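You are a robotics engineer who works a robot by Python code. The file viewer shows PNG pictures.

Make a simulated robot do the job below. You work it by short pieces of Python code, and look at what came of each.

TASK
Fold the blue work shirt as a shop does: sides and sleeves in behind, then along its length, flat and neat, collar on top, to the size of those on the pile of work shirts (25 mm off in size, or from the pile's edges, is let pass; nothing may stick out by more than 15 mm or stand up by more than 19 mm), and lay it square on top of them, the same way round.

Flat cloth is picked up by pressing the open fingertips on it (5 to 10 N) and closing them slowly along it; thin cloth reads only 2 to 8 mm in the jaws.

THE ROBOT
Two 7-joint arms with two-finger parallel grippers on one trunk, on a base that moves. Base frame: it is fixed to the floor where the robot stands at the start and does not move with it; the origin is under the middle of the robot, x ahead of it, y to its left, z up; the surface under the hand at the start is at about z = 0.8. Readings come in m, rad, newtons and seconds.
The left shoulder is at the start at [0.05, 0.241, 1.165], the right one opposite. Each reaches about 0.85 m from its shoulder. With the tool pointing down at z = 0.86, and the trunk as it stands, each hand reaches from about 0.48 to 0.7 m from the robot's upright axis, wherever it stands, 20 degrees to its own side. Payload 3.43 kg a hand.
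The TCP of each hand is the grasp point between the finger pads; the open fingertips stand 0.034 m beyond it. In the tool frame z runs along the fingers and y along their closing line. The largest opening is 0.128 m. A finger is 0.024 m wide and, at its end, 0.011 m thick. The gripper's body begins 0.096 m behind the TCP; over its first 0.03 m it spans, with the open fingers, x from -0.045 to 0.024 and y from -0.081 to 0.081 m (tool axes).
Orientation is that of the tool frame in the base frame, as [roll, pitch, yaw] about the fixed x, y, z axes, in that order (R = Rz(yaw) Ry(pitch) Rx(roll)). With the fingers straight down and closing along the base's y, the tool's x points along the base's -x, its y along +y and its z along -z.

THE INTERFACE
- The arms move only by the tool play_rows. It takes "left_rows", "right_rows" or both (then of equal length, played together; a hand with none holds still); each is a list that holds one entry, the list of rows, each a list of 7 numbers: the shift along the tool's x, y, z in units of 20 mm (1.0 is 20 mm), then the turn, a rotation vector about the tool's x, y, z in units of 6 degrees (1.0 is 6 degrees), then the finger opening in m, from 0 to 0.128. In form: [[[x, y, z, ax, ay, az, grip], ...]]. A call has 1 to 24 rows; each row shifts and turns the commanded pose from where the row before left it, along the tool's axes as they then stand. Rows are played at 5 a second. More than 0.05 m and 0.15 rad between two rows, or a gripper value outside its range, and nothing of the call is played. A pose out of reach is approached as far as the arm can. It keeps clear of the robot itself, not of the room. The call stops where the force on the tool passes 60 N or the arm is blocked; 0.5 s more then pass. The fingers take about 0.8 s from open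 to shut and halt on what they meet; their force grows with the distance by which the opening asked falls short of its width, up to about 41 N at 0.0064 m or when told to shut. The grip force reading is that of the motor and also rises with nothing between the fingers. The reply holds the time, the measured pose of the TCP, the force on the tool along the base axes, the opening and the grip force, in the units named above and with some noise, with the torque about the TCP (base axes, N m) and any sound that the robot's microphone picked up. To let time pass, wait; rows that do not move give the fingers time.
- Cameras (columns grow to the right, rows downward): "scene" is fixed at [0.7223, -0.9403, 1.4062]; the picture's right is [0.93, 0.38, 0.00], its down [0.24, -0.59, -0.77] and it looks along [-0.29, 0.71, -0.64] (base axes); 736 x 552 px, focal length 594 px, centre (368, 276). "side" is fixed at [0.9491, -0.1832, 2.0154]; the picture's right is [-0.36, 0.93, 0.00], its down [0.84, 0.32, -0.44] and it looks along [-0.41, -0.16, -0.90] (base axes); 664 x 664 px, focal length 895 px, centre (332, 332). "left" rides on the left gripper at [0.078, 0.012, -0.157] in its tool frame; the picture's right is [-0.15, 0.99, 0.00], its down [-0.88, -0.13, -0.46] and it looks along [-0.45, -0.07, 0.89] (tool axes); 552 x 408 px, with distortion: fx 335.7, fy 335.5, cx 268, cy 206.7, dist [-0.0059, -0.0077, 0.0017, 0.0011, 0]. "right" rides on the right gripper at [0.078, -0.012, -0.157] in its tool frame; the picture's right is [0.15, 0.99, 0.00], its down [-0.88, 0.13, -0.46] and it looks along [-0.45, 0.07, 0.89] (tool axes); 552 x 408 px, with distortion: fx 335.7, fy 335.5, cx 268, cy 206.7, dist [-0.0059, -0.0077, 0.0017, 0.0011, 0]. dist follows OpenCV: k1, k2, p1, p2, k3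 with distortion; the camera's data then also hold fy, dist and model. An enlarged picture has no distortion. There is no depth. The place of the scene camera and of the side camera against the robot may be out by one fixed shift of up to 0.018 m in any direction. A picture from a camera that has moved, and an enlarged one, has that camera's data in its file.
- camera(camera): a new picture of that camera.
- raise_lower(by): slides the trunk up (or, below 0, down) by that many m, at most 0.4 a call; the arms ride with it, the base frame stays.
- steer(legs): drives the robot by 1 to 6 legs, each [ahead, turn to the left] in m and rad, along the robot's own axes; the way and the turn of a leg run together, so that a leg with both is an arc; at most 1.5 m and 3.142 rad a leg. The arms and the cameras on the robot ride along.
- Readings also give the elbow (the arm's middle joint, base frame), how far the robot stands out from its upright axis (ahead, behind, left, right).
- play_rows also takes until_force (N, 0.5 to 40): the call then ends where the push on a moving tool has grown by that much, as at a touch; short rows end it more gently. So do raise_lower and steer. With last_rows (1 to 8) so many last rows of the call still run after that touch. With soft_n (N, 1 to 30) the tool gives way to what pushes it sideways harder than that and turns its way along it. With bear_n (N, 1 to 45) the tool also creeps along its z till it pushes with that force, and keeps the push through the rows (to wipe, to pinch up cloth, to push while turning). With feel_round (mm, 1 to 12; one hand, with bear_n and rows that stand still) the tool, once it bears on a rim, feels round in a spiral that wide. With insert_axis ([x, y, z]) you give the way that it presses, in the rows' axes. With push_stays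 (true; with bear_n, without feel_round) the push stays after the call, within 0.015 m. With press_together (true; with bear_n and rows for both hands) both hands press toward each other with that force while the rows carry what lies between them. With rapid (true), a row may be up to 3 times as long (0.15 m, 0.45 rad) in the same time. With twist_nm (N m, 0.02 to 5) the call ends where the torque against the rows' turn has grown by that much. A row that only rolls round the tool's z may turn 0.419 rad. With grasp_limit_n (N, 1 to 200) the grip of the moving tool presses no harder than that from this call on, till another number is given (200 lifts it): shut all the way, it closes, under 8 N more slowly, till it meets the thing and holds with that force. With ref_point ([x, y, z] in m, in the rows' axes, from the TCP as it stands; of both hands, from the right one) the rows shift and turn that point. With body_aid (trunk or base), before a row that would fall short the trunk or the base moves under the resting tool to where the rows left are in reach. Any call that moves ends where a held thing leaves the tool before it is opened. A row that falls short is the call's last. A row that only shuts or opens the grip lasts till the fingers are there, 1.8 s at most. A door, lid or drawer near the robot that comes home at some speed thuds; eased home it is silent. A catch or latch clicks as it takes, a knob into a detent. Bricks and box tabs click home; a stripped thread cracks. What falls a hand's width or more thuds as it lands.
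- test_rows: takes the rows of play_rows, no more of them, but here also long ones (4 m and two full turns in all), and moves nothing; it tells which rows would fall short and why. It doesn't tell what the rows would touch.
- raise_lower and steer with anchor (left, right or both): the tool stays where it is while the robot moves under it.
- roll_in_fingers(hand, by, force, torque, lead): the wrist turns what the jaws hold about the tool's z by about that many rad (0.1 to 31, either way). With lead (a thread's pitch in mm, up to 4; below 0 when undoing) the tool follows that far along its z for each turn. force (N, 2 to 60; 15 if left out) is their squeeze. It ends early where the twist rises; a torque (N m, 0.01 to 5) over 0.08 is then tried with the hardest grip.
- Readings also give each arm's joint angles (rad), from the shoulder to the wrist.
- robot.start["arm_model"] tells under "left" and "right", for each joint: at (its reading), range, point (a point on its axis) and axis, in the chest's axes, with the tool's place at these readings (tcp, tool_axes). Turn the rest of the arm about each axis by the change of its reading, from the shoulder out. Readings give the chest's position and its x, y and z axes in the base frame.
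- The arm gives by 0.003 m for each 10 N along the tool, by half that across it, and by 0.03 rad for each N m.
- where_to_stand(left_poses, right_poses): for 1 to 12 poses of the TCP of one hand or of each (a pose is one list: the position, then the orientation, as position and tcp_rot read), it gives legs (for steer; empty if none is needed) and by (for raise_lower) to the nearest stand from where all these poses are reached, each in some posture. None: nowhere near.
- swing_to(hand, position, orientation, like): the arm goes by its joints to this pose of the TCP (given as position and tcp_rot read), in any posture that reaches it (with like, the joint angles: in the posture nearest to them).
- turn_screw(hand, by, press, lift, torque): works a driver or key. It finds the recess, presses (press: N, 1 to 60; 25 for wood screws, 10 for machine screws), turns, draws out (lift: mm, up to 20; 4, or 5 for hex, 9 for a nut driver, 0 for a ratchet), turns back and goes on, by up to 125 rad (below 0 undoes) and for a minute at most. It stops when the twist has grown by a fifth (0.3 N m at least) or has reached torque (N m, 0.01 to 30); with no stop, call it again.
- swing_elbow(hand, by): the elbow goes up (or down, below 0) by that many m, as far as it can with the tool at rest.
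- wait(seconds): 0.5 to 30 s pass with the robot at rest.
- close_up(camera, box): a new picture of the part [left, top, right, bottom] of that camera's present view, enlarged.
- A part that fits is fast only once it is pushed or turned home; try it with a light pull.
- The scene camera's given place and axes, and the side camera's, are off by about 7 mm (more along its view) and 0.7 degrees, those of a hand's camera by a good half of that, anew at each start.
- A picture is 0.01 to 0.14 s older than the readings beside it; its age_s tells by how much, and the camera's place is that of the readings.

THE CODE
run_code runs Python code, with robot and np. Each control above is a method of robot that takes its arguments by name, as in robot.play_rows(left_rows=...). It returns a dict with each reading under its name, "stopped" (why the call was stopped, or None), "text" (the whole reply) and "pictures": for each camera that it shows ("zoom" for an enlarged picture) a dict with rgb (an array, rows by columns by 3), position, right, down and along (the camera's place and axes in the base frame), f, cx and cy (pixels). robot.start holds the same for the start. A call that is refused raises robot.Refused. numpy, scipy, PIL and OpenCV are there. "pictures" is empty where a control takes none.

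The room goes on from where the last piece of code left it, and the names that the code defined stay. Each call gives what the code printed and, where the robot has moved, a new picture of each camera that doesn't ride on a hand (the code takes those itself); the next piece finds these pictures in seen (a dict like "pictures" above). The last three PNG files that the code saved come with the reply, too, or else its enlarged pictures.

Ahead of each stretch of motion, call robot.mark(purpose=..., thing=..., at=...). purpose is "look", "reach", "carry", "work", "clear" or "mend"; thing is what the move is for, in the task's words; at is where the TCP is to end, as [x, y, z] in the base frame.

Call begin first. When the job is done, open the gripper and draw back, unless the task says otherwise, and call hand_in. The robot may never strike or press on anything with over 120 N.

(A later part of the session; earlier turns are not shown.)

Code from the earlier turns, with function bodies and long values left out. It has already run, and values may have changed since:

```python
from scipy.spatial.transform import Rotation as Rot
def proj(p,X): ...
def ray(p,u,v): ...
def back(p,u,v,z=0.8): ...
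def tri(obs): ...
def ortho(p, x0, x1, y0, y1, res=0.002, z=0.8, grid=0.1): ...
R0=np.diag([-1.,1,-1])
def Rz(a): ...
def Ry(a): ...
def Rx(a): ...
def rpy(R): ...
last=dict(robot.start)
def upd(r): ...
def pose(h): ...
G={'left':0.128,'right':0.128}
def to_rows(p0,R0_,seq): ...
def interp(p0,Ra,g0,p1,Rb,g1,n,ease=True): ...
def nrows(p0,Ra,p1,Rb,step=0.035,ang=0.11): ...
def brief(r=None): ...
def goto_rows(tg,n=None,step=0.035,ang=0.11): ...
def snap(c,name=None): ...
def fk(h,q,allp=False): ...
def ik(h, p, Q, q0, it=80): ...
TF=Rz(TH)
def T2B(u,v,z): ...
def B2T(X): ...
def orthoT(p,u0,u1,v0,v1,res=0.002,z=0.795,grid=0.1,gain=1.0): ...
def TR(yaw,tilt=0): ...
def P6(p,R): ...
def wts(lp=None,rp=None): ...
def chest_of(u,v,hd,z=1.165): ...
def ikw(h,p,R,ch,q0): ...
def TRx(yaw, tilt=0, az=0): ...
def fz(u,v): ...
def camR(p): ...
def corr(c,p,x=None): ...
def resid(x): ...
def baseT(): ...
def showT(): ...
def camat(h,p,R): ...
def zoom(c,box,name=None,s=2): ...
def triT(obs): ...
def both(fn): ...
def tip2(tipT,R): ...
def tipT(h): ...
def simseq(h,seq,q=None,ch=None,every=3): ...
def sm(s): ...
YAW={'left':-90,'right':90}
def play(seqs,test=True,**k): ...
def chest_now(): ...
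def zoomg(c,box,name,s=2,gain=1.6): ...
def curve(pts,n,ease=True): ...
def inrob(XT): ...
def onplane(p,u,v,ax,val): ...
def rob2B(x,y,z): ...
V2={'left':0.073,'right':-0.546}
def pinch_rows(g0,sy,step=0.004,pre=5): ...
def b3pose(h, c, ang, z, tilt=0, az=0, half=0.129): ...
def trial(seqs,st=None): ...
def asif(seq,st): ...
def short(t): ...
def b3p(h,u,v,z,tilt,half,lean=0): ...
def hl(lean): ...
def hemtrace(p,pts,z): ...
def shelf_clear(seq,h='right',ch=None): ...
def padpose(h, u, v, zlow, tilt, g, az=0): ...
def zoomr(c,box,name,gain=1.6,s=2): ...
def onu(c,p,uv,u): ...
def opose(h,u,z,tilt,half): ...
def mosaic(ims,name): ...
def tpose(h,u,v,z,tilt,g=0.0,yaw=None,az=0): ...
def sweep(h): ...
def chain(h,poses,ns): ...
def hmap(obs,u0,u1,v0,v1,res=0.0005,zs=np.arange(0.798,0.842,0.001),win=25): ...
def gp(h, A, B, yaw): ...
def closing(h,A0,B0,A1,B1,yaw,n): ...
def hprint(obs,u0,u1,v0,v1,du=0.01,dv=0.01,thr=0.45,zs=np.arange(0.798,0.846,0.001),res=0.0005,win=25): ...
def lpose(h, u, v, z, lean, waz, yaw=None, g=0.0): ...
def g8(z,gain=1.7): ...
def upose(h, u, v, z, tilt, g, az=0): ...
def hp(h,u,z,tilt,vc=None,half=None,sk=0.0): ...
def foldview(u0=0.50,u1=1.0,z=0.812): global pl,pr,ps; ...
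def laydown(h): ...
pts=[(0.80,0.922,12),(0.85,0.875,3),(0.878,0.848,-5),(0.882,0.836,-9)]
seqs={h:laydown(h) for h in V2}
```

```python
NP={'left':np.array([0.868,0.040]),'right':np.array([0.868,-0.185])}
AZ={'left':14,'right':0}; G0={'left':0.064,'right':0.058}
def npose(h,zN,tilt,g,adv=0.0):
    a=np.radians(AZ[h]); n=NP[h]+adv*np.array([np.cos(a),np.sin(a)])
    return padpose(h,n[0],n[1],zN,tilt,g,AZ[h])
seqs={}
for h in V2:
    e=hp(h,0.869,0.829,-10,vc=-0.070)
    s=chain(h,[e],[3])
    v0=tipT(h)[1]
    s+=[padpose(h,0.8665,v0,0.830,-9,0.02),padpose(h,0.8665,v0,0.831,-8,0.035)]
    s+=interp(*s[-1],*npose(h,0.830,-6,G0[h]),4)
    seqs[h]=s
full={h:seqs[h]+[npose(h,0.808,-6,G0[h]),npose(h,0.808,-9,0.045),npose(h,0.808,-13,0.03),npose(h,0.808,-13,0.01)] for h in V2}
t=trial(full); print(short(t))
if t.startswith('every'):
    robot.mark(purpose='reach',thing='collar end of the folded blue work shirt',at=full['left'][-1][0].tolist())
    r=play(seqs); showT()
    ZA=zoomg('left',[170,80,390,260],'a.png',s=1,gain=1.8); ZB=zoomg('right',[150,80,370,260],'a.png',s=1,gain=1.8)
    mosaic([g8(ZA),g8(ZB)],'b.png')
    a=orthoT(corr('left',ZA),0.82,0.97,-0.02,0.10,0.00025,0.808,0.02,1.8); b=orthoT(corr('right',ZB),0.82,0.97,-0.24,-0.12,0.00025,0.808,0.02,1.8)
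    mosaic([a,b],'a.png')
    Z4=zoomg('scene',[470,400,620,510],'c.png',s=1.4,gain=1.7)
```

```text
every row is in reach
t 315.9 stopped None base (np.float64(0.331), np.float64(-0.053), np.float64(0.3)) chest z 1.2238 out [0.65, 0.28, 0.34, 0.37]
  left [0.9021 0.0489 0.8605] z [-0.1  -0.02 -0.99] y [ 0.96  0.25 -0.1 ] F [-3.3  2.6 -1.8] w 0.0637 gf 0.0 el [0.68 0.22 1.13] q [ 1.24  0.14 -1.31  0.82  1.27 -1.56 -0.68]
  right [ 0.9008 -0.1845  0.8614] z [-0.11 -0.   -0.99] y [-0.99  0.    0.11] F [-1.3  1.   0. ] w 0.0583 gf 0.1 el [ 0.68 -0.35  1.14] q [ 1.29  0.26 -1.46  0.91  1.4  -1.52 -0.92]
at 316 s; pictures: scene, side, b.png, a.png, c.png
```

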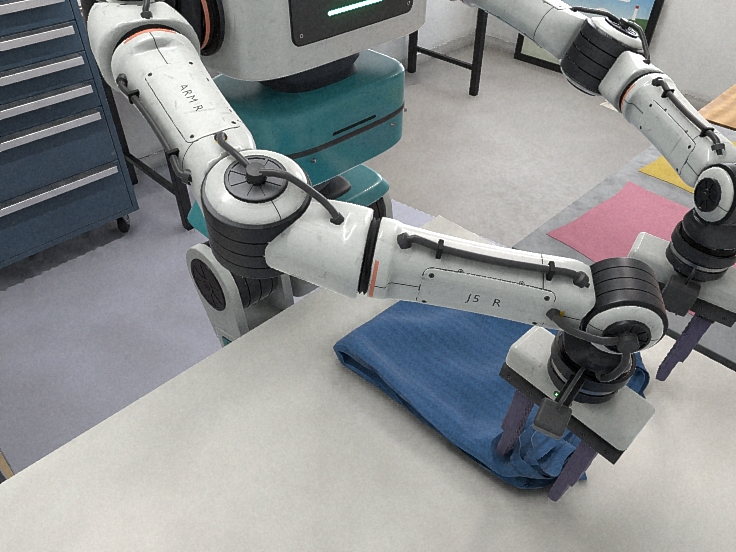

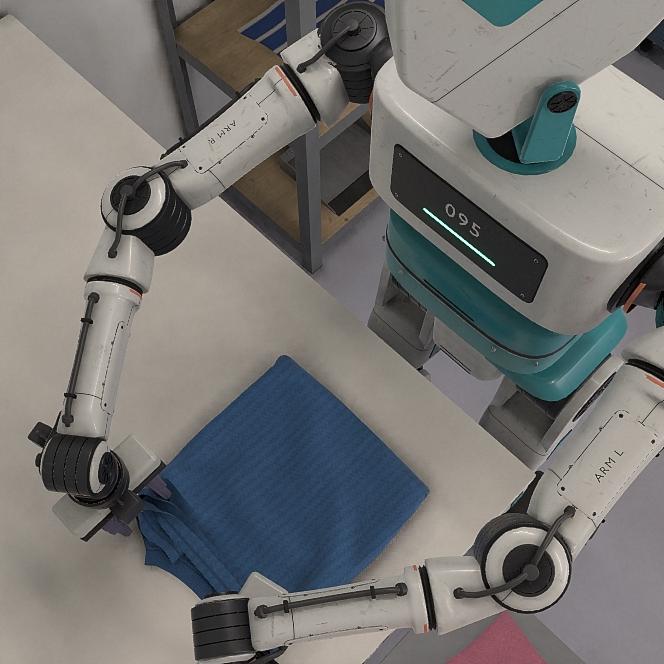

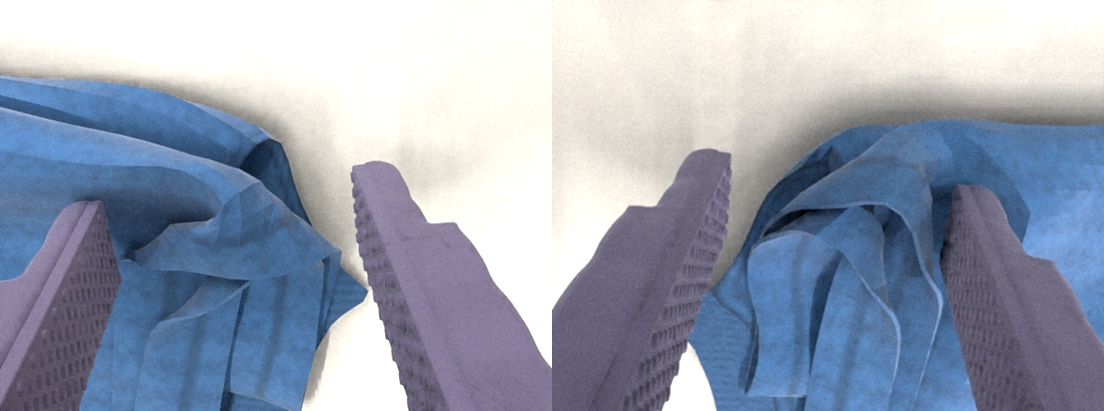

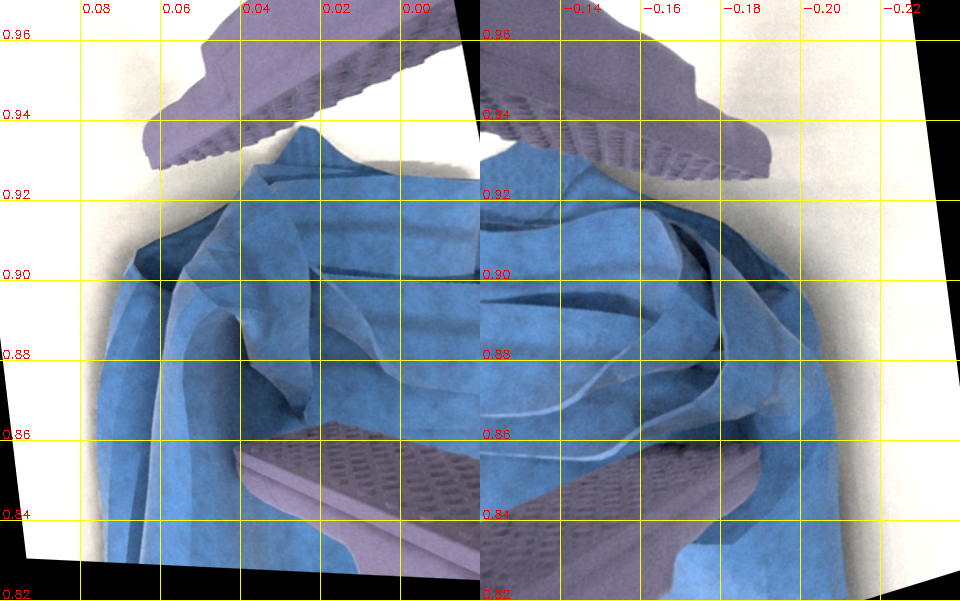

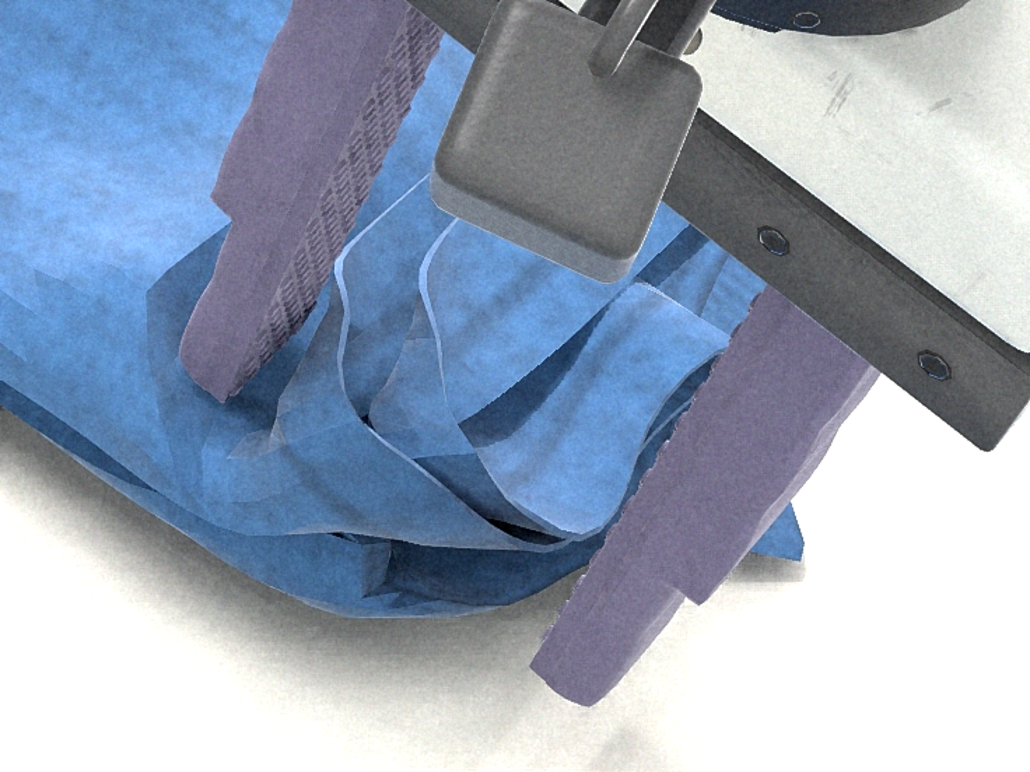

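```python
seqs={}
for h in V2:
    s=interp(*pose(h),G[h],*npose(h,0.8085,-6,G0[h]),4); s+=[s[-1]]*3
    for g in np.linspace(G0[h],0.030,7)[1:]:
        tl=-min(13,np.degrees(np.arcsin(0.0068/g)))
        s.append(npose(h,0.8085,tl,g))
    seqs[h]=s
r=play({h:seqs[h][:4] for h in V2})
r=play({h:seqs[h][4:] for h in V2},bear_n=7); showT()
ZA=zoomg('left',[190,100,370,250],'a.png',s=1,gain=1.8); ZB=zoomg('right',[170,100,350,250],'a.png',s=1,gain=1.8)
mosaic([g8(ZA),g8(ZB)],'b.png')
Z4=zoomg('scene',[470,400,620,510],'c.png',s=1.4,gain=1.7)
```

```text
t 319.2 stopped None base (np.float64(0.331), np.float64(-0.053), np.float64(0.3)) chest z 1.2238 out [0.66, 0.28, 0.3, 0.33]
  left [0.8907 0.0455 0.8391] z [-0.22 -0.06 -0.97] y [ 0.95  0.23 -0.23] F [1.2 2.5 4.6] w 0.0277 gf 2.2 el [0.68 0.19 1.12] q [ 1.22  0.04 -1.28  0.58  1.31 -1.58 -0.83]
  right [ 0.8917 -0.1839  0.8389] z [-0.22  0.   -0.97] y [-0.97 -0.    0.22] F [1.6 1.1 6.1] w 0.0292 gf 1.6 el [ 0.68 -0.31  1.13] q [ 1.26  0.14 -1.45  0.65  1.43 -1.57 -1.06]
at 319 s; pictures: scene, side, a.png, b.png, c.png
```

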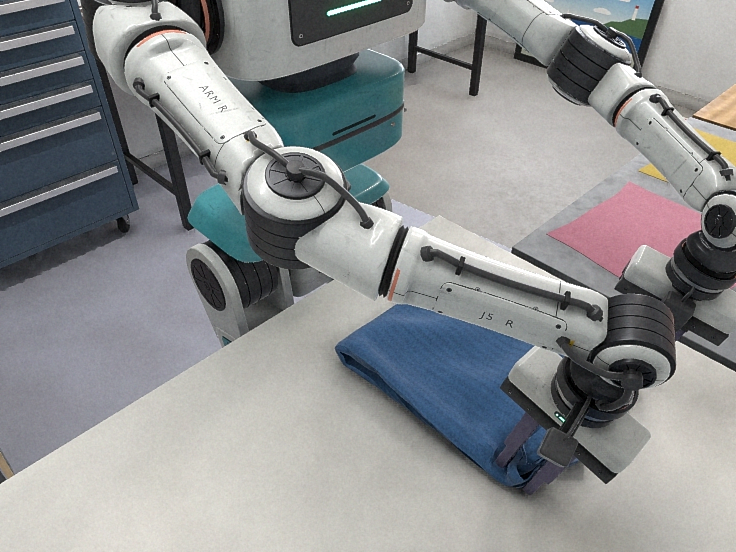

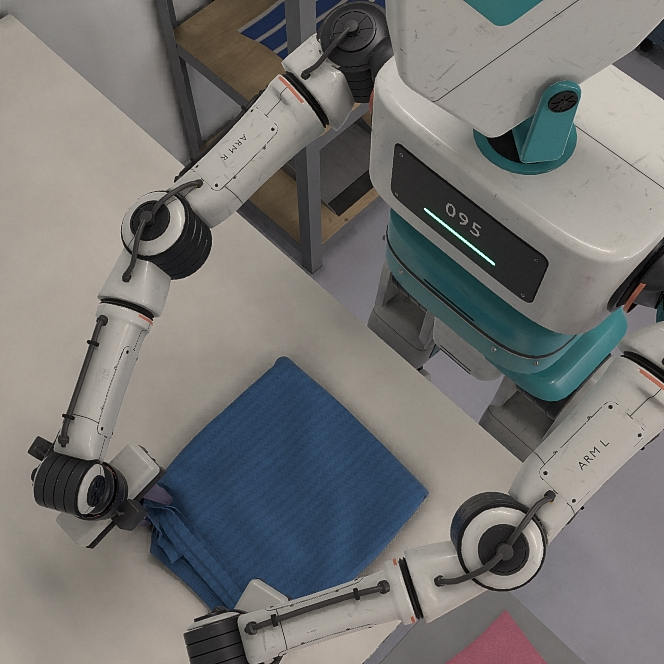

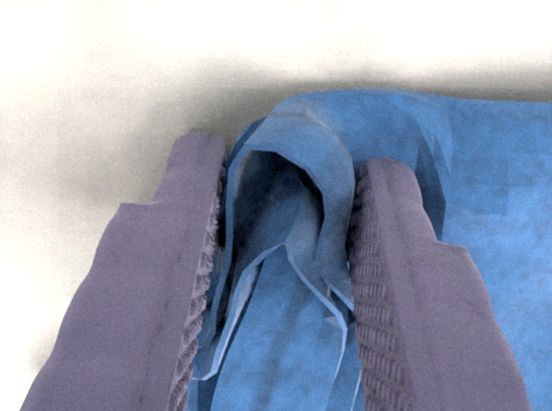

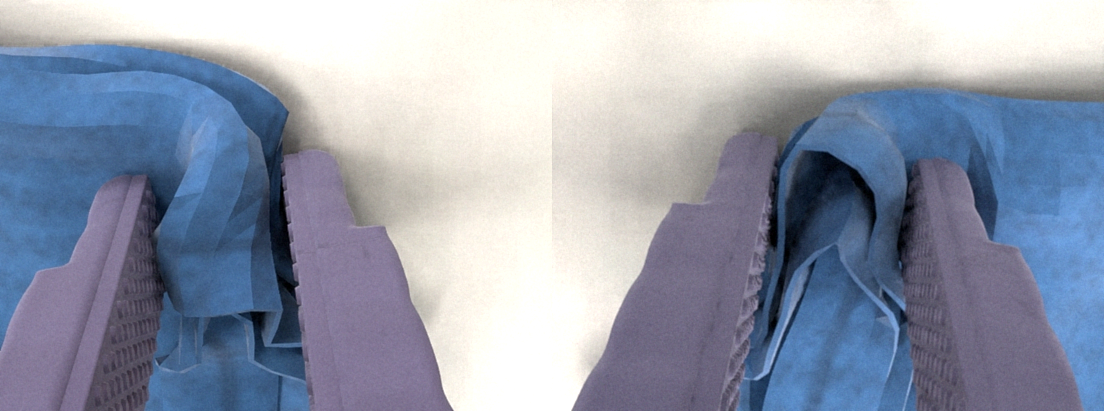

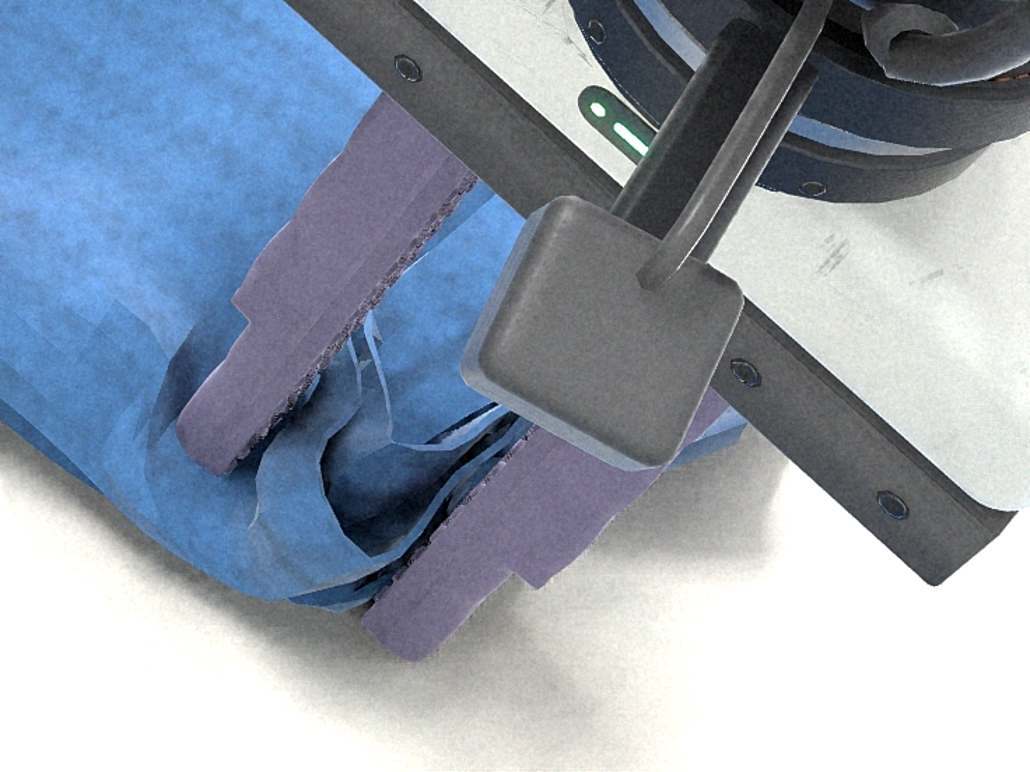

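```python
seqs={}
for h in V2:
    p,R=pose(h); upv=R[:,1]*(1 if h=='left' else -1); g0=last[h+'_grip_width']
    s=[(p-upv*(g0-g)/2,R,g) for g in(0.024,0.019,0.014)]
    s+=[(p-upv*(g0-0.010)/2,R,0.0)]*4
    seqs[h]=s
r=play(seqs,bear_n=6); showT()
ZA=zoomg('left',[190,100,370,250],'a.png',s=1,gain=1.8); ZB=zoomg('right',[170,100,350,250],'a.png',s=1,gain=1.8)
mosaic([g8(ZA),g8(ZB)],'a.png')
```

```text
t 320.9 stopped None base (np.float64(0.331), np.float64(-0.053), np.float64(0.3)) chest z 1.2238 out [0.65, 0.28, 0.32, 0.35]
  left [0.8827 0.0424 0.8413] z [-0.22 -0.06 -0.97] y [ 0.95  0.23 -0.23] F [1.4 1.6 6.3] w 0.0059 gf 41.2 el [0.67 0.2  1.12] q [ 1.2   0.08 -1.28  0.67  1.31 -1.6  -0.78]
  right [ 0.8819 -0.1836  0.8423] z [-0.22  0.   -0.98] y [-0.98 -0.01  0.22] F [1.2 0.9 6.4] w 0.007 gf 41.3 el [ 0.68 -0.33  1.13] q [ 1.25  0.2  -1.44  0.78  1.43 -1.58 -1.  ]
at 321 s; pictures: scene, side, a.png
```

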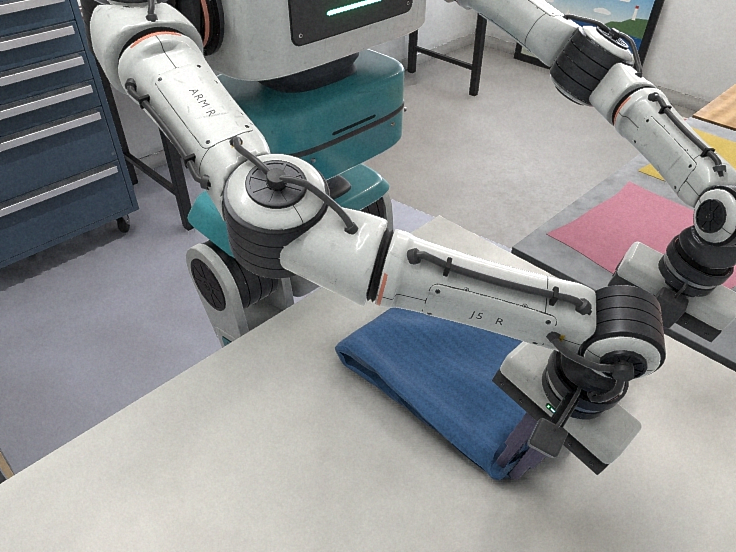

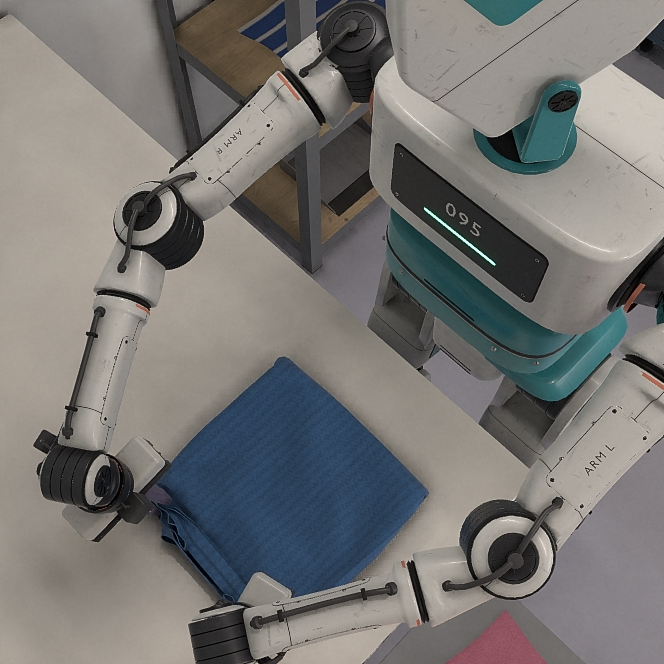

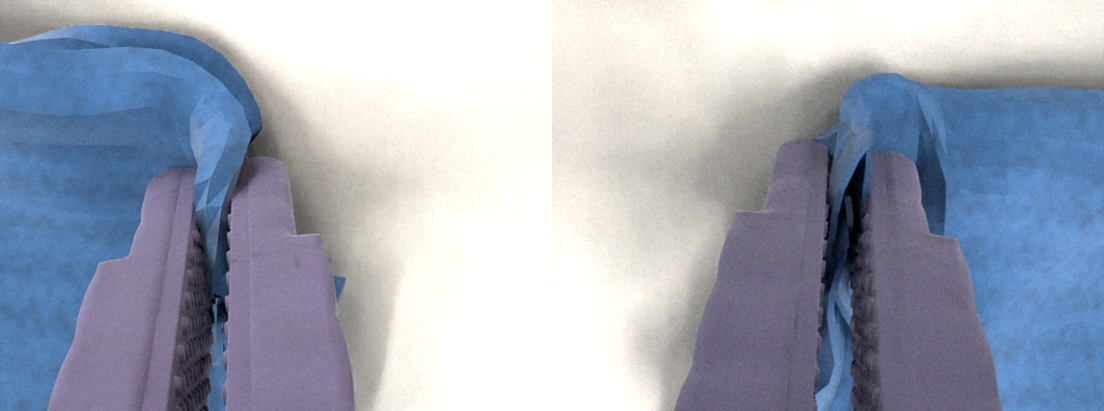

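```python
P0=np.array([1.175,-0.813]); PAZ=12.7; HALF=0.112
def pp(h,x,z,tilt,az,dn=0.0,half=None,sk=0.0,g=0.0):
    sg=1 if h=='left' else -1; half=HALF if half is None else half
    a=np.array([np.cos(np.radians(PAZ)),np.sin(np.radians(PAZ))]); n=np.array([-a[1],a[0]])
    q=P0-(x+sg*half*np.sin(np.radians(sk)))*a+(dn+sg*half)*n
    return tpose(h,q[0],q[1],z,tilt,g,YAW[h]+az,az)
def rp(h,ahead,left,z,tilt,az,st):
    c,s=np.cos(np.radians(st[2])),np.sin(np.radians(st[2]))
    return tpose(h,st[0]+c*ahead-s*left,st[1]+s*ahead+c*left,z,tilt,0.0,YAW[h]+az+st[2],az+st[2])
CZ=last['chest position'][2]
def testplace(st,x0,azL,azR,tl0=82,tl1=60):
    path=[(x0+0.04,1.17,tl0,0),(x0,1.15,tl0,0),(x0,1.125,tl0,0),(x0+0.035,1.11,tl0-2,0.1),(0.12,1.02,0.6*tl0+0.4*tl1,0.4),(0.21,0.935,0.3*tl0+0.7*tl1,0.7),(0.27,0.875,tl1,0.9),(0.30,0.85,tl1,1),(0.35,0.85,tl1,1)]
    seqs={}
    for h,az in(('left',azL),('right',azR)):
        sg=1 if h=='left' else -1
        pre=[rp(h,0.62,sg*0.112,1.0,25,0,st),rp(h,0.72,sg*0.112,1.15,60,0,st),rp(h,0.80,sg*0.112-0.05,1.17,78,-8,st)]
        seqs[h]=pre+[pp(h,x,z,t,az[0]+(az[1]-az[0])*f) for x,z,t,f in path]
    return short(trial(seqs,(*st,CZ)))
for st in[(0.40,-0.375,-12),(0.40,-0.375,-16),(0.40,-0.40,-12)]:
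    for x0 in(0.01,-0.005):
        print(st,x0,testplace(st,x0,(-35,-35),(-18,-15)))
```

```text
(0.4, -0.375, -12) 0.01 left hand would fall short: row 9, 10, 11, 12 (row 9: the arm would meet the robot's body; short by 0.04 m and 0.035 rad; no clear posture reaches the last pose from here; it does with the tool turned by [-0.401, -0.122, -0.314] rad about the base axes)
(0.4, -0.375, -12) -0.005 left hand would fall short: row 9, 10, 11, 12 (row 9: the arm would meet the robot's body; short by 0.038 m and 0.035 rad; no clear posture reaches the last pose from here; it does with the tool turned by [-0.401, -0.122, -0.314] rad about the base axes)
(0.4, -0.375, -16) 0.01 left hand would fall short: row 10, 11, 12 (row 10: the arm would meet the robot's body; short by 0.051 m and 0.07 rad; no clear posture reaches the last pose from here; it does with the tool turned by [-0.087, 0.087, -0.227] rad about the base axes)
(0.4, -0.375, -16) -0.005 left hand would fall short: row 10, 11, 12 (row 10: the arm would meet the robot's body; short by 0.051 m and 0.07 rad; no clear posture reaches the last pose from here; it does with the tool turned by [-0.087, 0.087, -0.227] rad about the base axes)
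(0.4, -0.4, -12) 0.01 left hand would fall short: row 10, 11, 12 (row 10: the arm would meet the robot's body; short by 0.047 m and 0.07 rad; no clear posture reaches the last pose from here; it does with the tool turned by [-0.087, 0.087, -0.227] rad about the base axes)
(0.4, -0.4, -12) -0.005 left hand would fall short: row 10, 11, 12 (row 10: the arm would meet the robot's body; short by 0.048 m and 0.07 rad; no clear posture reaches the last pose from here; it does with the tool turned by [-0.087, 0.087, -0.227] rad about the base axes)
at 321 s; pictures: scene, side
```

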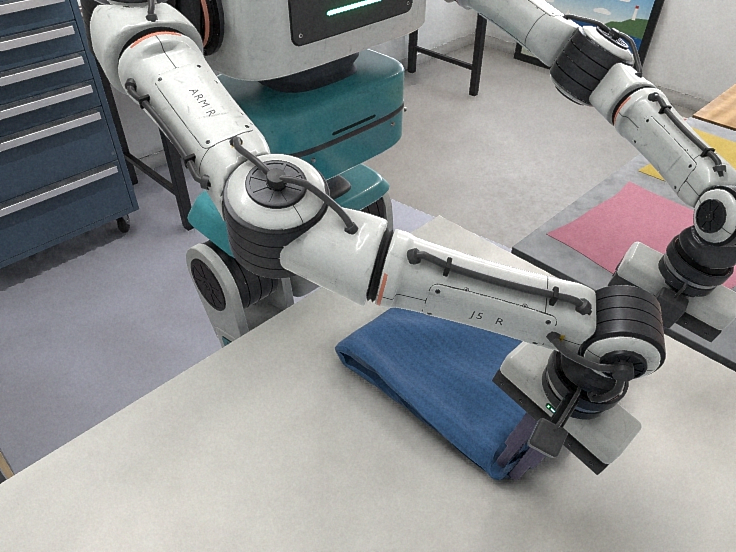

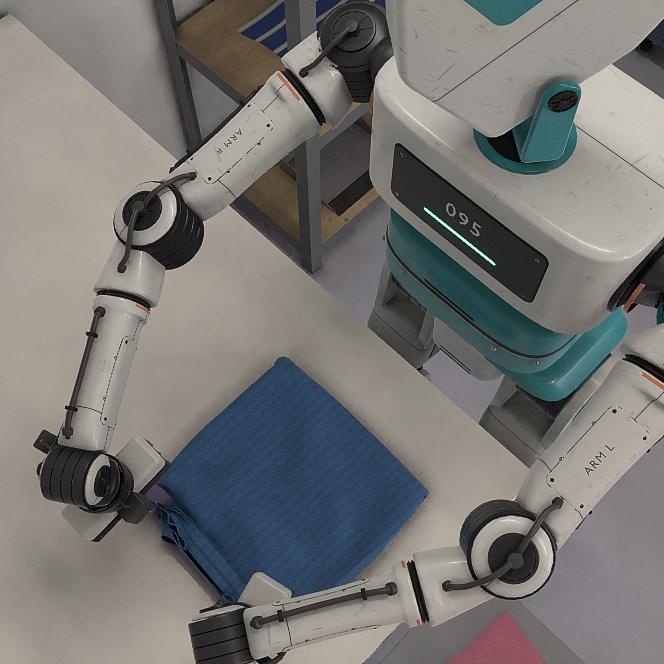

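```python
def testnear(st,azL,azR,tl):
    path=[(0.10,1.04,72),(0.16,0.98,66),(0.21,0.935,0.5*(66+tl)),(0.27,0.875,tl),(0.30,0.85,tl),(0.35,0.85,tl)]
    seqs={}
    for h,az in(('left',azL),('right',azR)):
        sg=1 if h=='left' else -1
        pre=[rp(h,0.62,sg*0.112,1.0,25,0,st),rp(h,0.72,sg*0.112,1.15,60,0,st)]
        seqs[h]=pre+[pp(h,x,z,t,az) for x,z,t in path]
    return short(trial(seqs,(*st,CZ)))[:230]
for st in[(0.40,-0.375,-12),(0.385,-0.368,-22),(0.368,-0.362,-30),(0.355,-0.352,-36)]:
    for azL,azR,tl in[(-30,-15,60),(-42,-20,60),(-42,-20,45),(-55,-25,55)]:
        print(st,azL,azR,tl,testnear(st,azL,azR,tl))
```

```text
(0.4, -0.375, -12) -30 -15 60 left hand would fall short: row 4, 5, 6, 7, 8 (row 4: the arm would meet the robot's body; short by 0.046 m and 0.052 rad; no clear posture reaches the last pose from here; it does with the tool turned by [-0.192, 0.175, -0.454] r
(0.4, -0.375, -12) -42 -20 60 left hand would fall short: row 6, 7, 8 (row 6: the arm would meet the robot's body; short by 0.051 m and 0.035 rad; no clear posture reaches the last pose from here; it does with the tool turned by [-0.209, -0.035, -0.157] rad ab
(0.4, -0.375, -12) -42 -20 45 left hand would fall short: row 6, 7, 8 (row 6: the arm would meet the robot's body; short by 0.07 m and 0.157 rad; no clear posture reaches the last pose from here; it does with the tool turned by [-0.454, -0.017, -0.262] rad abo
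(0.4, -0.375, -12) -55 -25 55 left hand would fall short: row 7, 8 (row 7: the arm would meet the robot's body; short by 0.005 m and 0.0 rad; the last pose is in reach with the trunk moved by -0.3 m)
(0.385, -0.368, -22) -30 -15 60 left hand would fall short: row 6, 7, 8 (row 6: the arm would meet the robot's body; short by 0.018 m and 0.017 rad; no clear posture reaches the last pose from here; it does with the tool turned by [-0.105, 0.07, -0.227] rad abou
(0.385, -0.368, -22) -42 -20 60 every row is in reach
(0.385, -0.368, -22) -42 -20 45 left hand would fall short: row 8 (row 8: the arm would meet the robot's body; short by 0.028 m and 0.0 rad; the last pose is in reach with the trunk moved by -0.3 m)
(0.385, -0.368, -22) -55 -25 55 every row is in reach
(0.368, -0.362, -30) -30 -15 60 left hand would fall short: row 8 (row 8: the arm would meet the robot's body; short by 0.013 m and 0.0 rad; the last pose is in reach with the trunk moved by -0.05 m) | right hand would fall short: row 3, 4 (row 3: the arm is str
(0.368, -0.362, -30) -42 -20 60 right hand would fall short: row 3, 4 (row 3: the arm is stretched; short by 0.023 m and 0.017 rad; another posture of the arm reaches the last pose)
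(0.368, -0.362, -30) -42 -20 45 right hand would fall short: row 3, 4 (row 3: the arm is stretched; short by 0.023 m and 0.017 rad; another posture of the arm reaches the last pose)
(0.368, -0.362, -30) -55 -25 55 right hand would fall short: row 3, 4 (row 3: the arm is stretched; short by 0.023 m and 0.017 rad; another posture of the arm reaches the last pose)
(0.355, -0.352, -36) -30 -15 60 right hand would fall short: row 3, 4, 5, 6 (row 3: the arm is stretched; short by 0.071 m and 0.105 rad; another posture of the arm reaches the last pose)
(0.355, -0.352, -36) -42 -20 60 right hand would fall short: row 3, 4, 5 (row 3: the arm is stretched; short by 0.067 m and 0.087 rad; another posture of the arm reaches the last pose)
(0.355, -0.352, -36) -42 -20 45 right hand would fall short: row 3, 4, 5, 6 (row 3: the arm is stretched; short by 0.067 m and 0.087 rad; another posture of the arm reaches the last pose)
(0.355, -0.352, -36) -55 -25 55 right hand would fall short: row 3, 4, 5 (row 3: the arm is stretched; short by 0.068 m and 0.07 rad; another posture of the arm reaches the last pose)
at 321 s; pictures: scene, side
```

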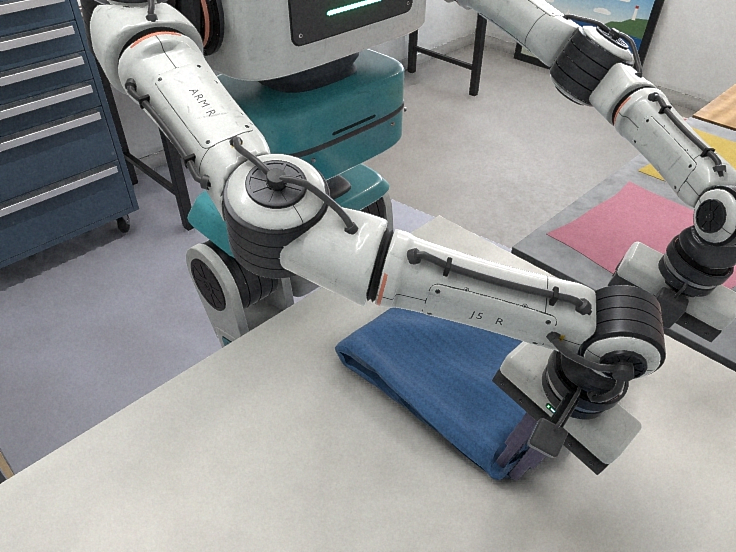

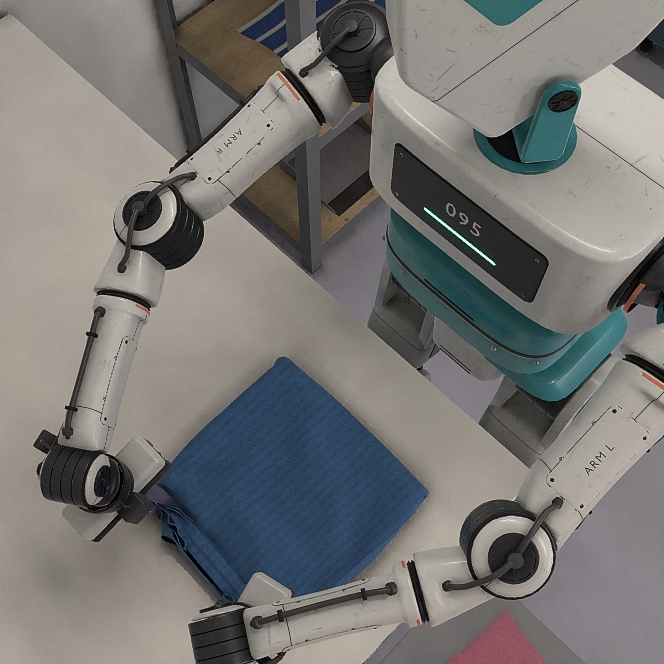

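```python
def pq(h,x,z,tilt,lam,dn=0.0,half=None,sk=0.0,g=0.0,paz=None,P=None):
    sg=1 if h=='left' else -1; half=HALF if half is None else half; paz=PAZ if paz is None else paz; P=P0 if P is None else P
    a=np.array([np.cos(np.radians(paz)),np.sin(np.radians(paz))]); n=np.array([-a[1],a[0]])
    q=P-(x+sg*half*np.sin(np.radians(sk)))*a+(dn+sg*half)*n
    R=TF@Rz(paz)@Ry(-tilt)@Rx(-lam)@Rz(YAW[h])@R0
    return tip2([q[0],q[1],z],R),R,g
print((TF.T@pq('left',0,1,80,30)[1][:,2]).round(2))
SA=(0.40,-0.375,-12); SB=(0.368,-0.362,-30)
def ok1(h,st,pose_):
    sg=1 if h=='left' else -1
    pre=[rp(h,0.62,sg*0.112,1.0,25,0,st),rp(h,0.75,sg*0.112,1.12,60,0,st)]
    t=trial({h:pre+[pose_]},(*st,CZ)); return t.startswith('every')
for st,lst in[(SA,[(-0.01,1.13,80),(0.01,1.13,80),(0.12,1.02,68),(0.17,0.97,62),(0.20,0.945,58)]),(SB,[(0.17,0.97,62),(0.20,0.945,58),(0.25,0.895,50),(0.30,0.85,45),(0.30,0.85,33),(0.37,0.85,45),(0.37,0.85,30)])]:
    for x,z,t in lst:
        out=[]
        for h in V2:
            out.append([lam for lam in range(0,71,5) if ok1(h,st,pq(h,x,z,t,lam))])
        print(st[2],x,z,t,'L',out[0][:1],out[0][-1:],'R',out[1][:1],out[1][-1:])
```

```text
[ 0.94 -0.3  -0.15]
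-12 -0.01 1.13 80 L [50] [70] R [15] [50]
-12 0.01 1.13 80 L [55] [70] R [10] [55]
-12 0.12 1.02 68 L [] [] R [0] [70]
-12 0.17 0.97 62 L [] [] R [0] [70]
-12 0.2 0.945 58 L [] [] R [0] [70]
-30 0.17 0.97 62 L [30] [70] R [20] [55]
-30 0.2 0.945 58 L [30] [70] R [15] [60]
-30 0.25 0.895 50 L [30] [70] R [10] [65]
-30 0.3 0.85 45 L [30] [70] R [10] [70]
-30 0.3 0.85 33 L [25] [70] R [15] [70]
-30 0.37 0.85 45 L [40] [70] R [0] [70]
-30 0.37 0.85 30 L [30] [70] R [5] [70]
at 321 s; pictures: scene, side
```

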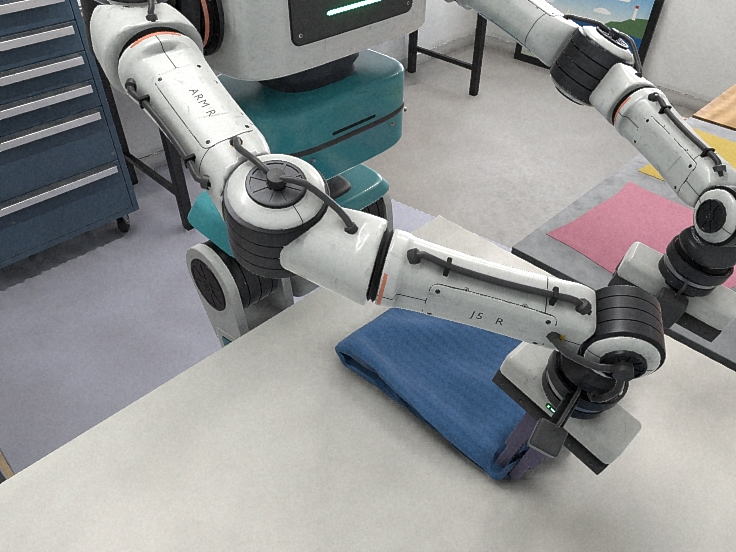

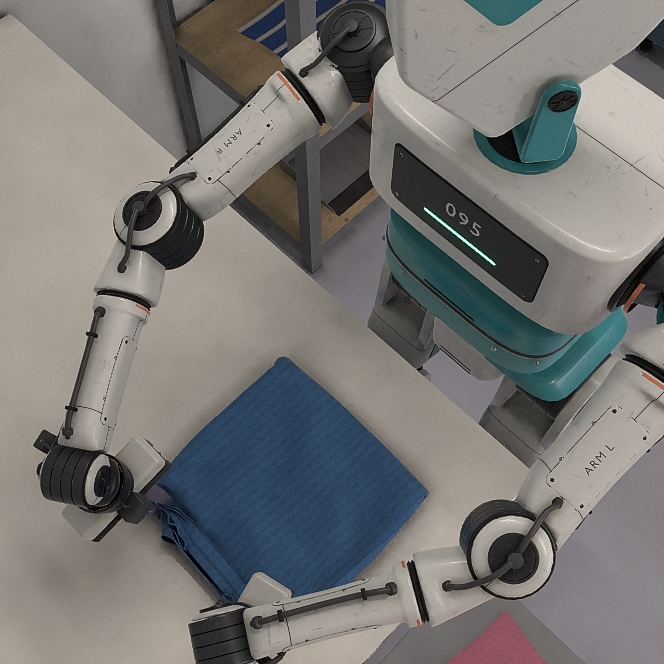

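```python
def ok2(st,pl_,pr_):
    seqs={h:[rp(h,0.62,sg*0.112,1.0,25,0,st),rp(h,0.75,sg*0.112,1.12,60,0,st),p] for h,sg,p in(('left',1,pl_),('right',-1,pr_))}
    t=trial(seqs,(*st,CZ)); return 'left hand would' not in t,'right hand would' not in t
def scan(st,lst):
    for x,z,t in lst:
        L=[lam for lam in range(10,66,5) if ok2(st,pq('left',x,z,t,lam),pq('right',x,z,t,25))[0]]
        Rr=[lam for lam in range(0,41,5) if ok2(st,pq('left',x,z,t,50),pq('right',x,z,t,lam))[1]]
        print(st,x,z,t,'L',L[:1],L[-1:],'R',Rr[:1],Rr[-1:])
scan(SA,[(-0.025,1.13,80),(-0.01,1.13,80),(0.01,1.13,80),(0.12,1.02,68),(0.17,0.97,62),(0.20,0.945,58)])
scan(SB,[(0.12,1.02,68),(0.15,0.99,65),(0.17,0.97,62),(0.25,0.895,50),(0.30,0.85,45),(0.30,0.85,33),(0.30,0.85,22),(0.37,0.85,30)])
```

```text
(0.4, -0.375, -12) -0.025 1.13 80 L [50] [65] R [25] [40]
(0.4, -0.375, -12) -0.01 1.13 80 L [45] [65] R [15] [40]
(0.4, -0.375, -12) 0.01 1.13 80 L [45] [65] R [10] [40]
(0.4, -0.375, -12) 0.12 1.02 68 L [40] [65] R [0] [40]
(0.4, -0.375, -12) 0.17 0.97 62 L [45] [65] R [0] [40]
(0.4, -0.375, -12) 0.2 0.945 58 L [45] [65] R [0] [40]
(0.368, -0.362, -30) 0.12 1.02 68 L [20] [65] R [] []
(0.368, -0.362, -30) 0.15 0.99 65 L [20] [65] R [25] [40]
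(0.368, -0.362, -30) 0.17 0.97 62 L [20] [65] R [20] [40]
(0.368, -0.362, -30) 0.25 0.895 50 L [25] [65] R [10] [40]
(0.368, -0.362, -30) 0.3 0.85 45 L [30] [65] R [10] [40]
(0.368, -0.362, -30) 0.3 0.85 33 L [25] [65] R [15] [40]
(0.368, -0.362, -30) 0.3 0.85 22 L [20] [65] R [20] [40]
(0.368, -0.362, -30) 0.37 0.85 30 L [30] [65] R [5] [40]
at 321 s; pictures: scene, side
```

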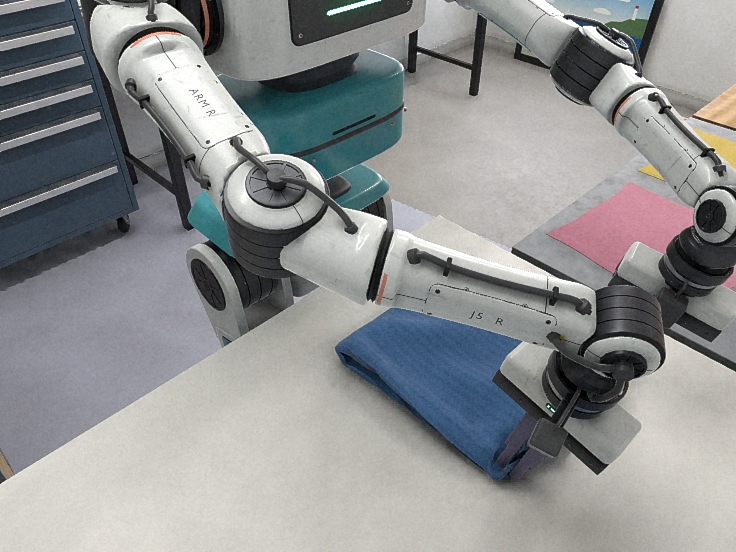

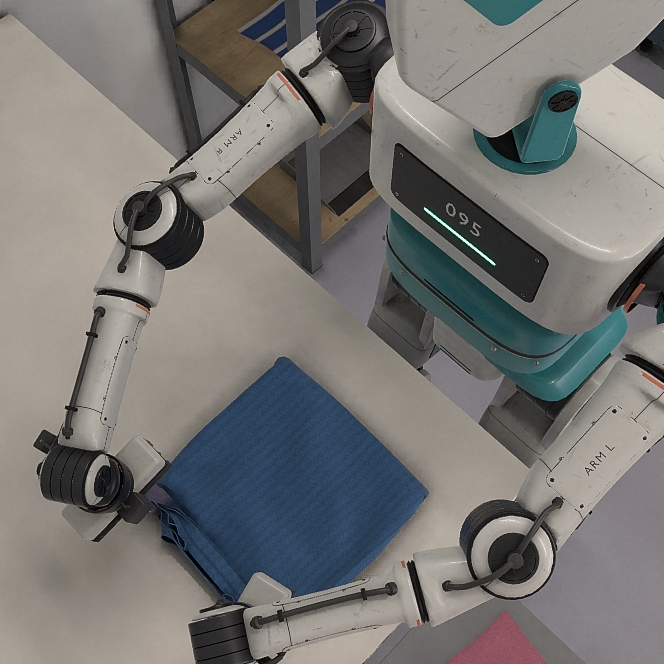

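```python
def cq(h,u,v,z,tilt,lam,naz=0.0,roll=0.0,half=None):
    sg=1 if h=='left' else -1; half=HALF if half is None else half; a=np.radians(naz)
    R=TF@Rz(naz)@Ry(-tilt)@Rx(-lam)@Rz(YAW[h]+roll)@R0
    return tip2([u-sg*half*np.sin(a),v+sg*half*np.cos(a),z],R),R,0.0
pts=[(0.875,0.809,-13,0),(0.868,0.86,-4,0.15),(0.865,0.96,16,0.5),(0.89,1.07,40,0.85),(0.925,1.14,53,1),(0.95,1.17,58,1)]
seqs={h:[cq(h,u,-0.072,z,t,(14*f+3*(1-f)*0 if h=='left' else 0),0,(14*(1-f) if h=='left' else 0)) for u,z,t,f in curve(pts,22)] for h in V2}
for h in V2: print(np.degrees(Rot.from_matrix(pose(h)[1].T@seqs[h][0][1]).magnitude()), np.linalg.norm(pose(h)[0]-seqs[h][0][0]))
t=trial(seqs); print(short(t))
if t.startswith('every'):
    robot.mark(purpose='carry',thing='folded blue work shirt',at=pq('left',0.30,0.85,35,28)[0].tolist())
    r=play({h:seqs[h][:10] for h in V2}); showT()
    Z4=zoomg('scene',[320,250,700,530],'c.png',s=1.6,gain=1.6)
    pl=snap('left'); pr=snap('right'); mosaic([g8(pl),g8(pr)],'b.png')
```

```text
3.3750004361356294 0.010592869546281719
1.4403975929571697 0.009241074163982262
every row is in reach
t 323.8 stopped None base (np.float64(0.331), np.float64(-0.053), np.float64(0.3)) chest z 1.2245 out [0.55, 0.28, 0.45, 0.46]
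  left [0.8533 0.0449 0.9992] z [ 0.31 -0.13 -0.94] y [0.95 0.12 0.29] F [-3.   0.5 -0.9] w 0.0058 gf 41.4 el [0.65 0.33 1.15] q [ 1.27  0.53 -1.2   1.78  1.12 -1.58 -0.34]
  right [ 0.8546 -0.1838  1.    ] z [ 0.31 -0.01 -0.95] y [-0.95 -0.   -0.31] F [ 0.4 -0.2  1.1] w 0.0067 gf 40.8 el [ 0.65 -0.45  1.19] q [ 1.42  0.61 -1.39  1.8   1.18 -1.58 -0.41]
at 324 s; pictures: scene, side, c.png, b.png
```

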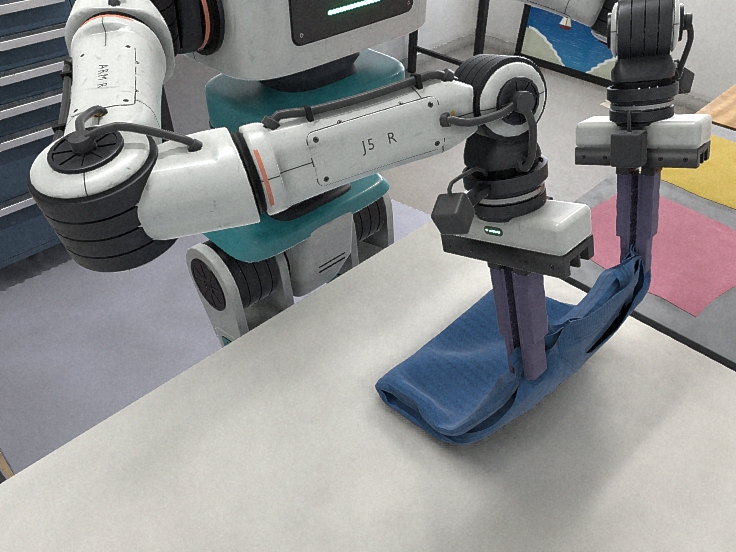

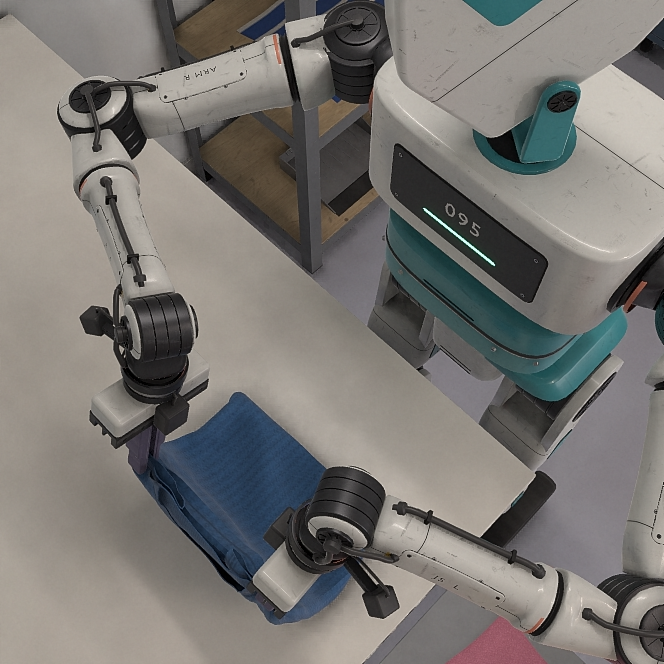

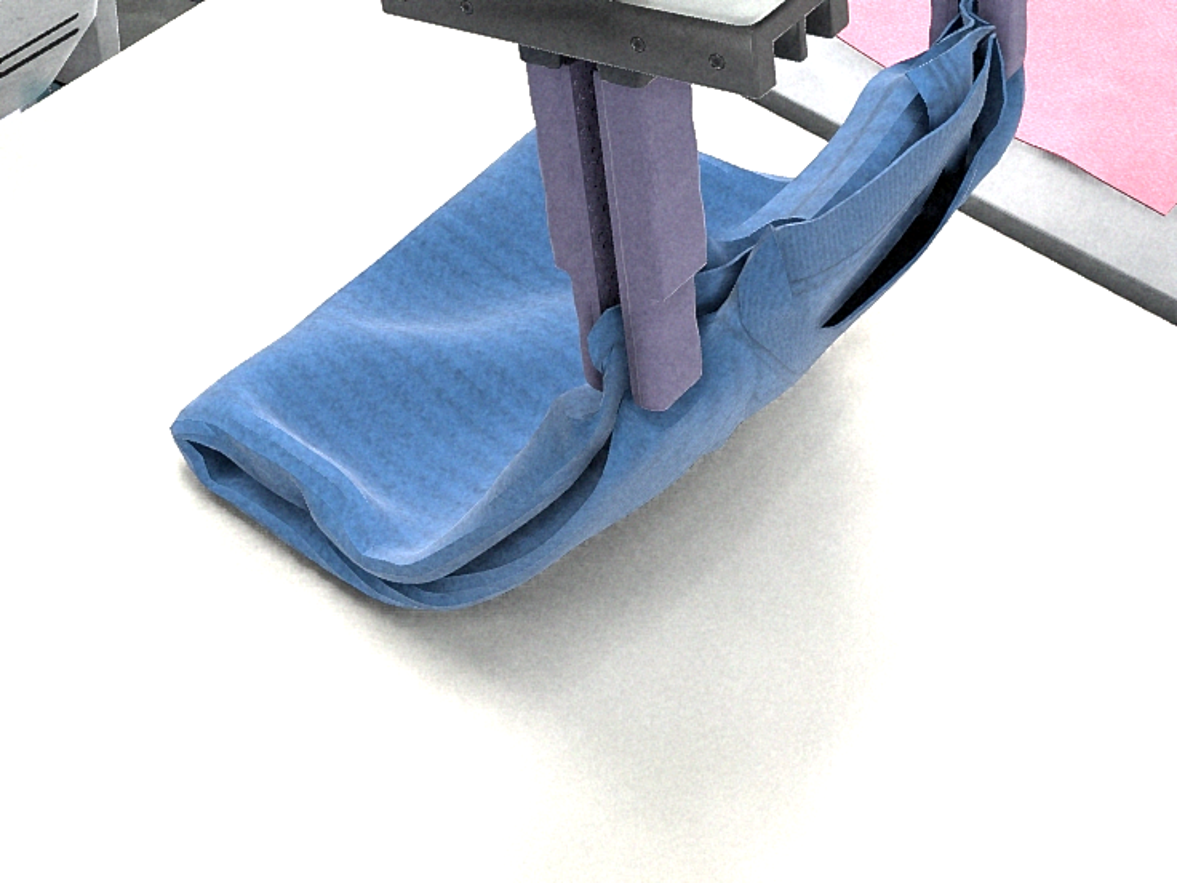

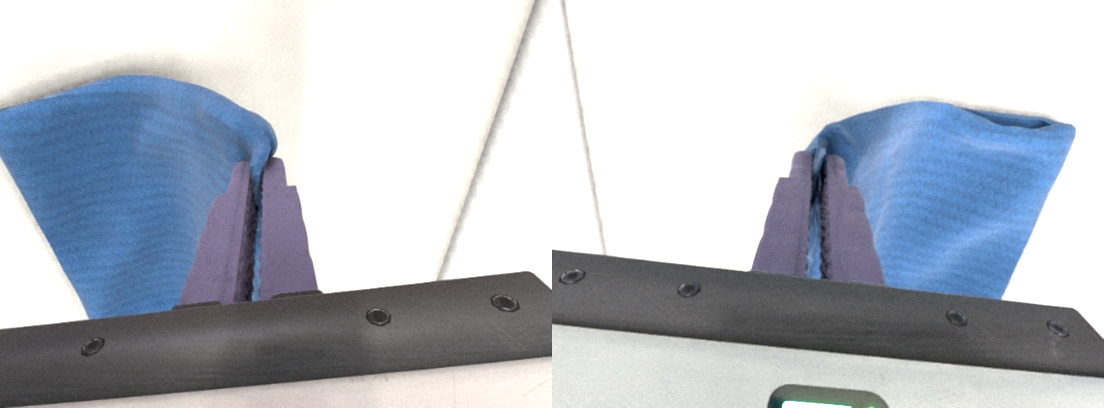

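```python
r=play({h:seqs[h][10:] for h in V2}); showT()
ZS=zoomg('scene',[436,60,736,460],'c.png',s=1.9,gain=1.6)
pl=snap('left'); pr=snap('right'); mosaic([g8(pl),g8(pr)],'b.png')
```

```text
t 327.6 stopped None base (np.float64(0.331), np.float64(-0.053), np.float64(0.3)) chest z 1.2233 out [0.62, 0.28, 0.49, 0.48]
  left [0.9201 0.0472 1.1879] z [ 0.83 -0.24 -0.51] y [ 0.52 -0.    0.85] F [-2.8  2.3 -0.4] w 0.0056 gf 40.9 el [0.63 0.37 1.2 ] q [ 1.44  0.66 -1.12  2.    0.76 -1.34 -0.47]
  right [ 0.9203 -0.1842  1.1884] z [ 0.85 -0.   -0.53] y [-0.53 -0.   -0.85] F [1.7 0.3 0.2] w 0.0065 gf 41.4 el [ 0.64 -0.47  1.24] q [ 1.63  0.67 -1.33  2.    0.74 -1.52 -0.3 ]
at 329 s; pictures: scene, side, c.png, b.png
```

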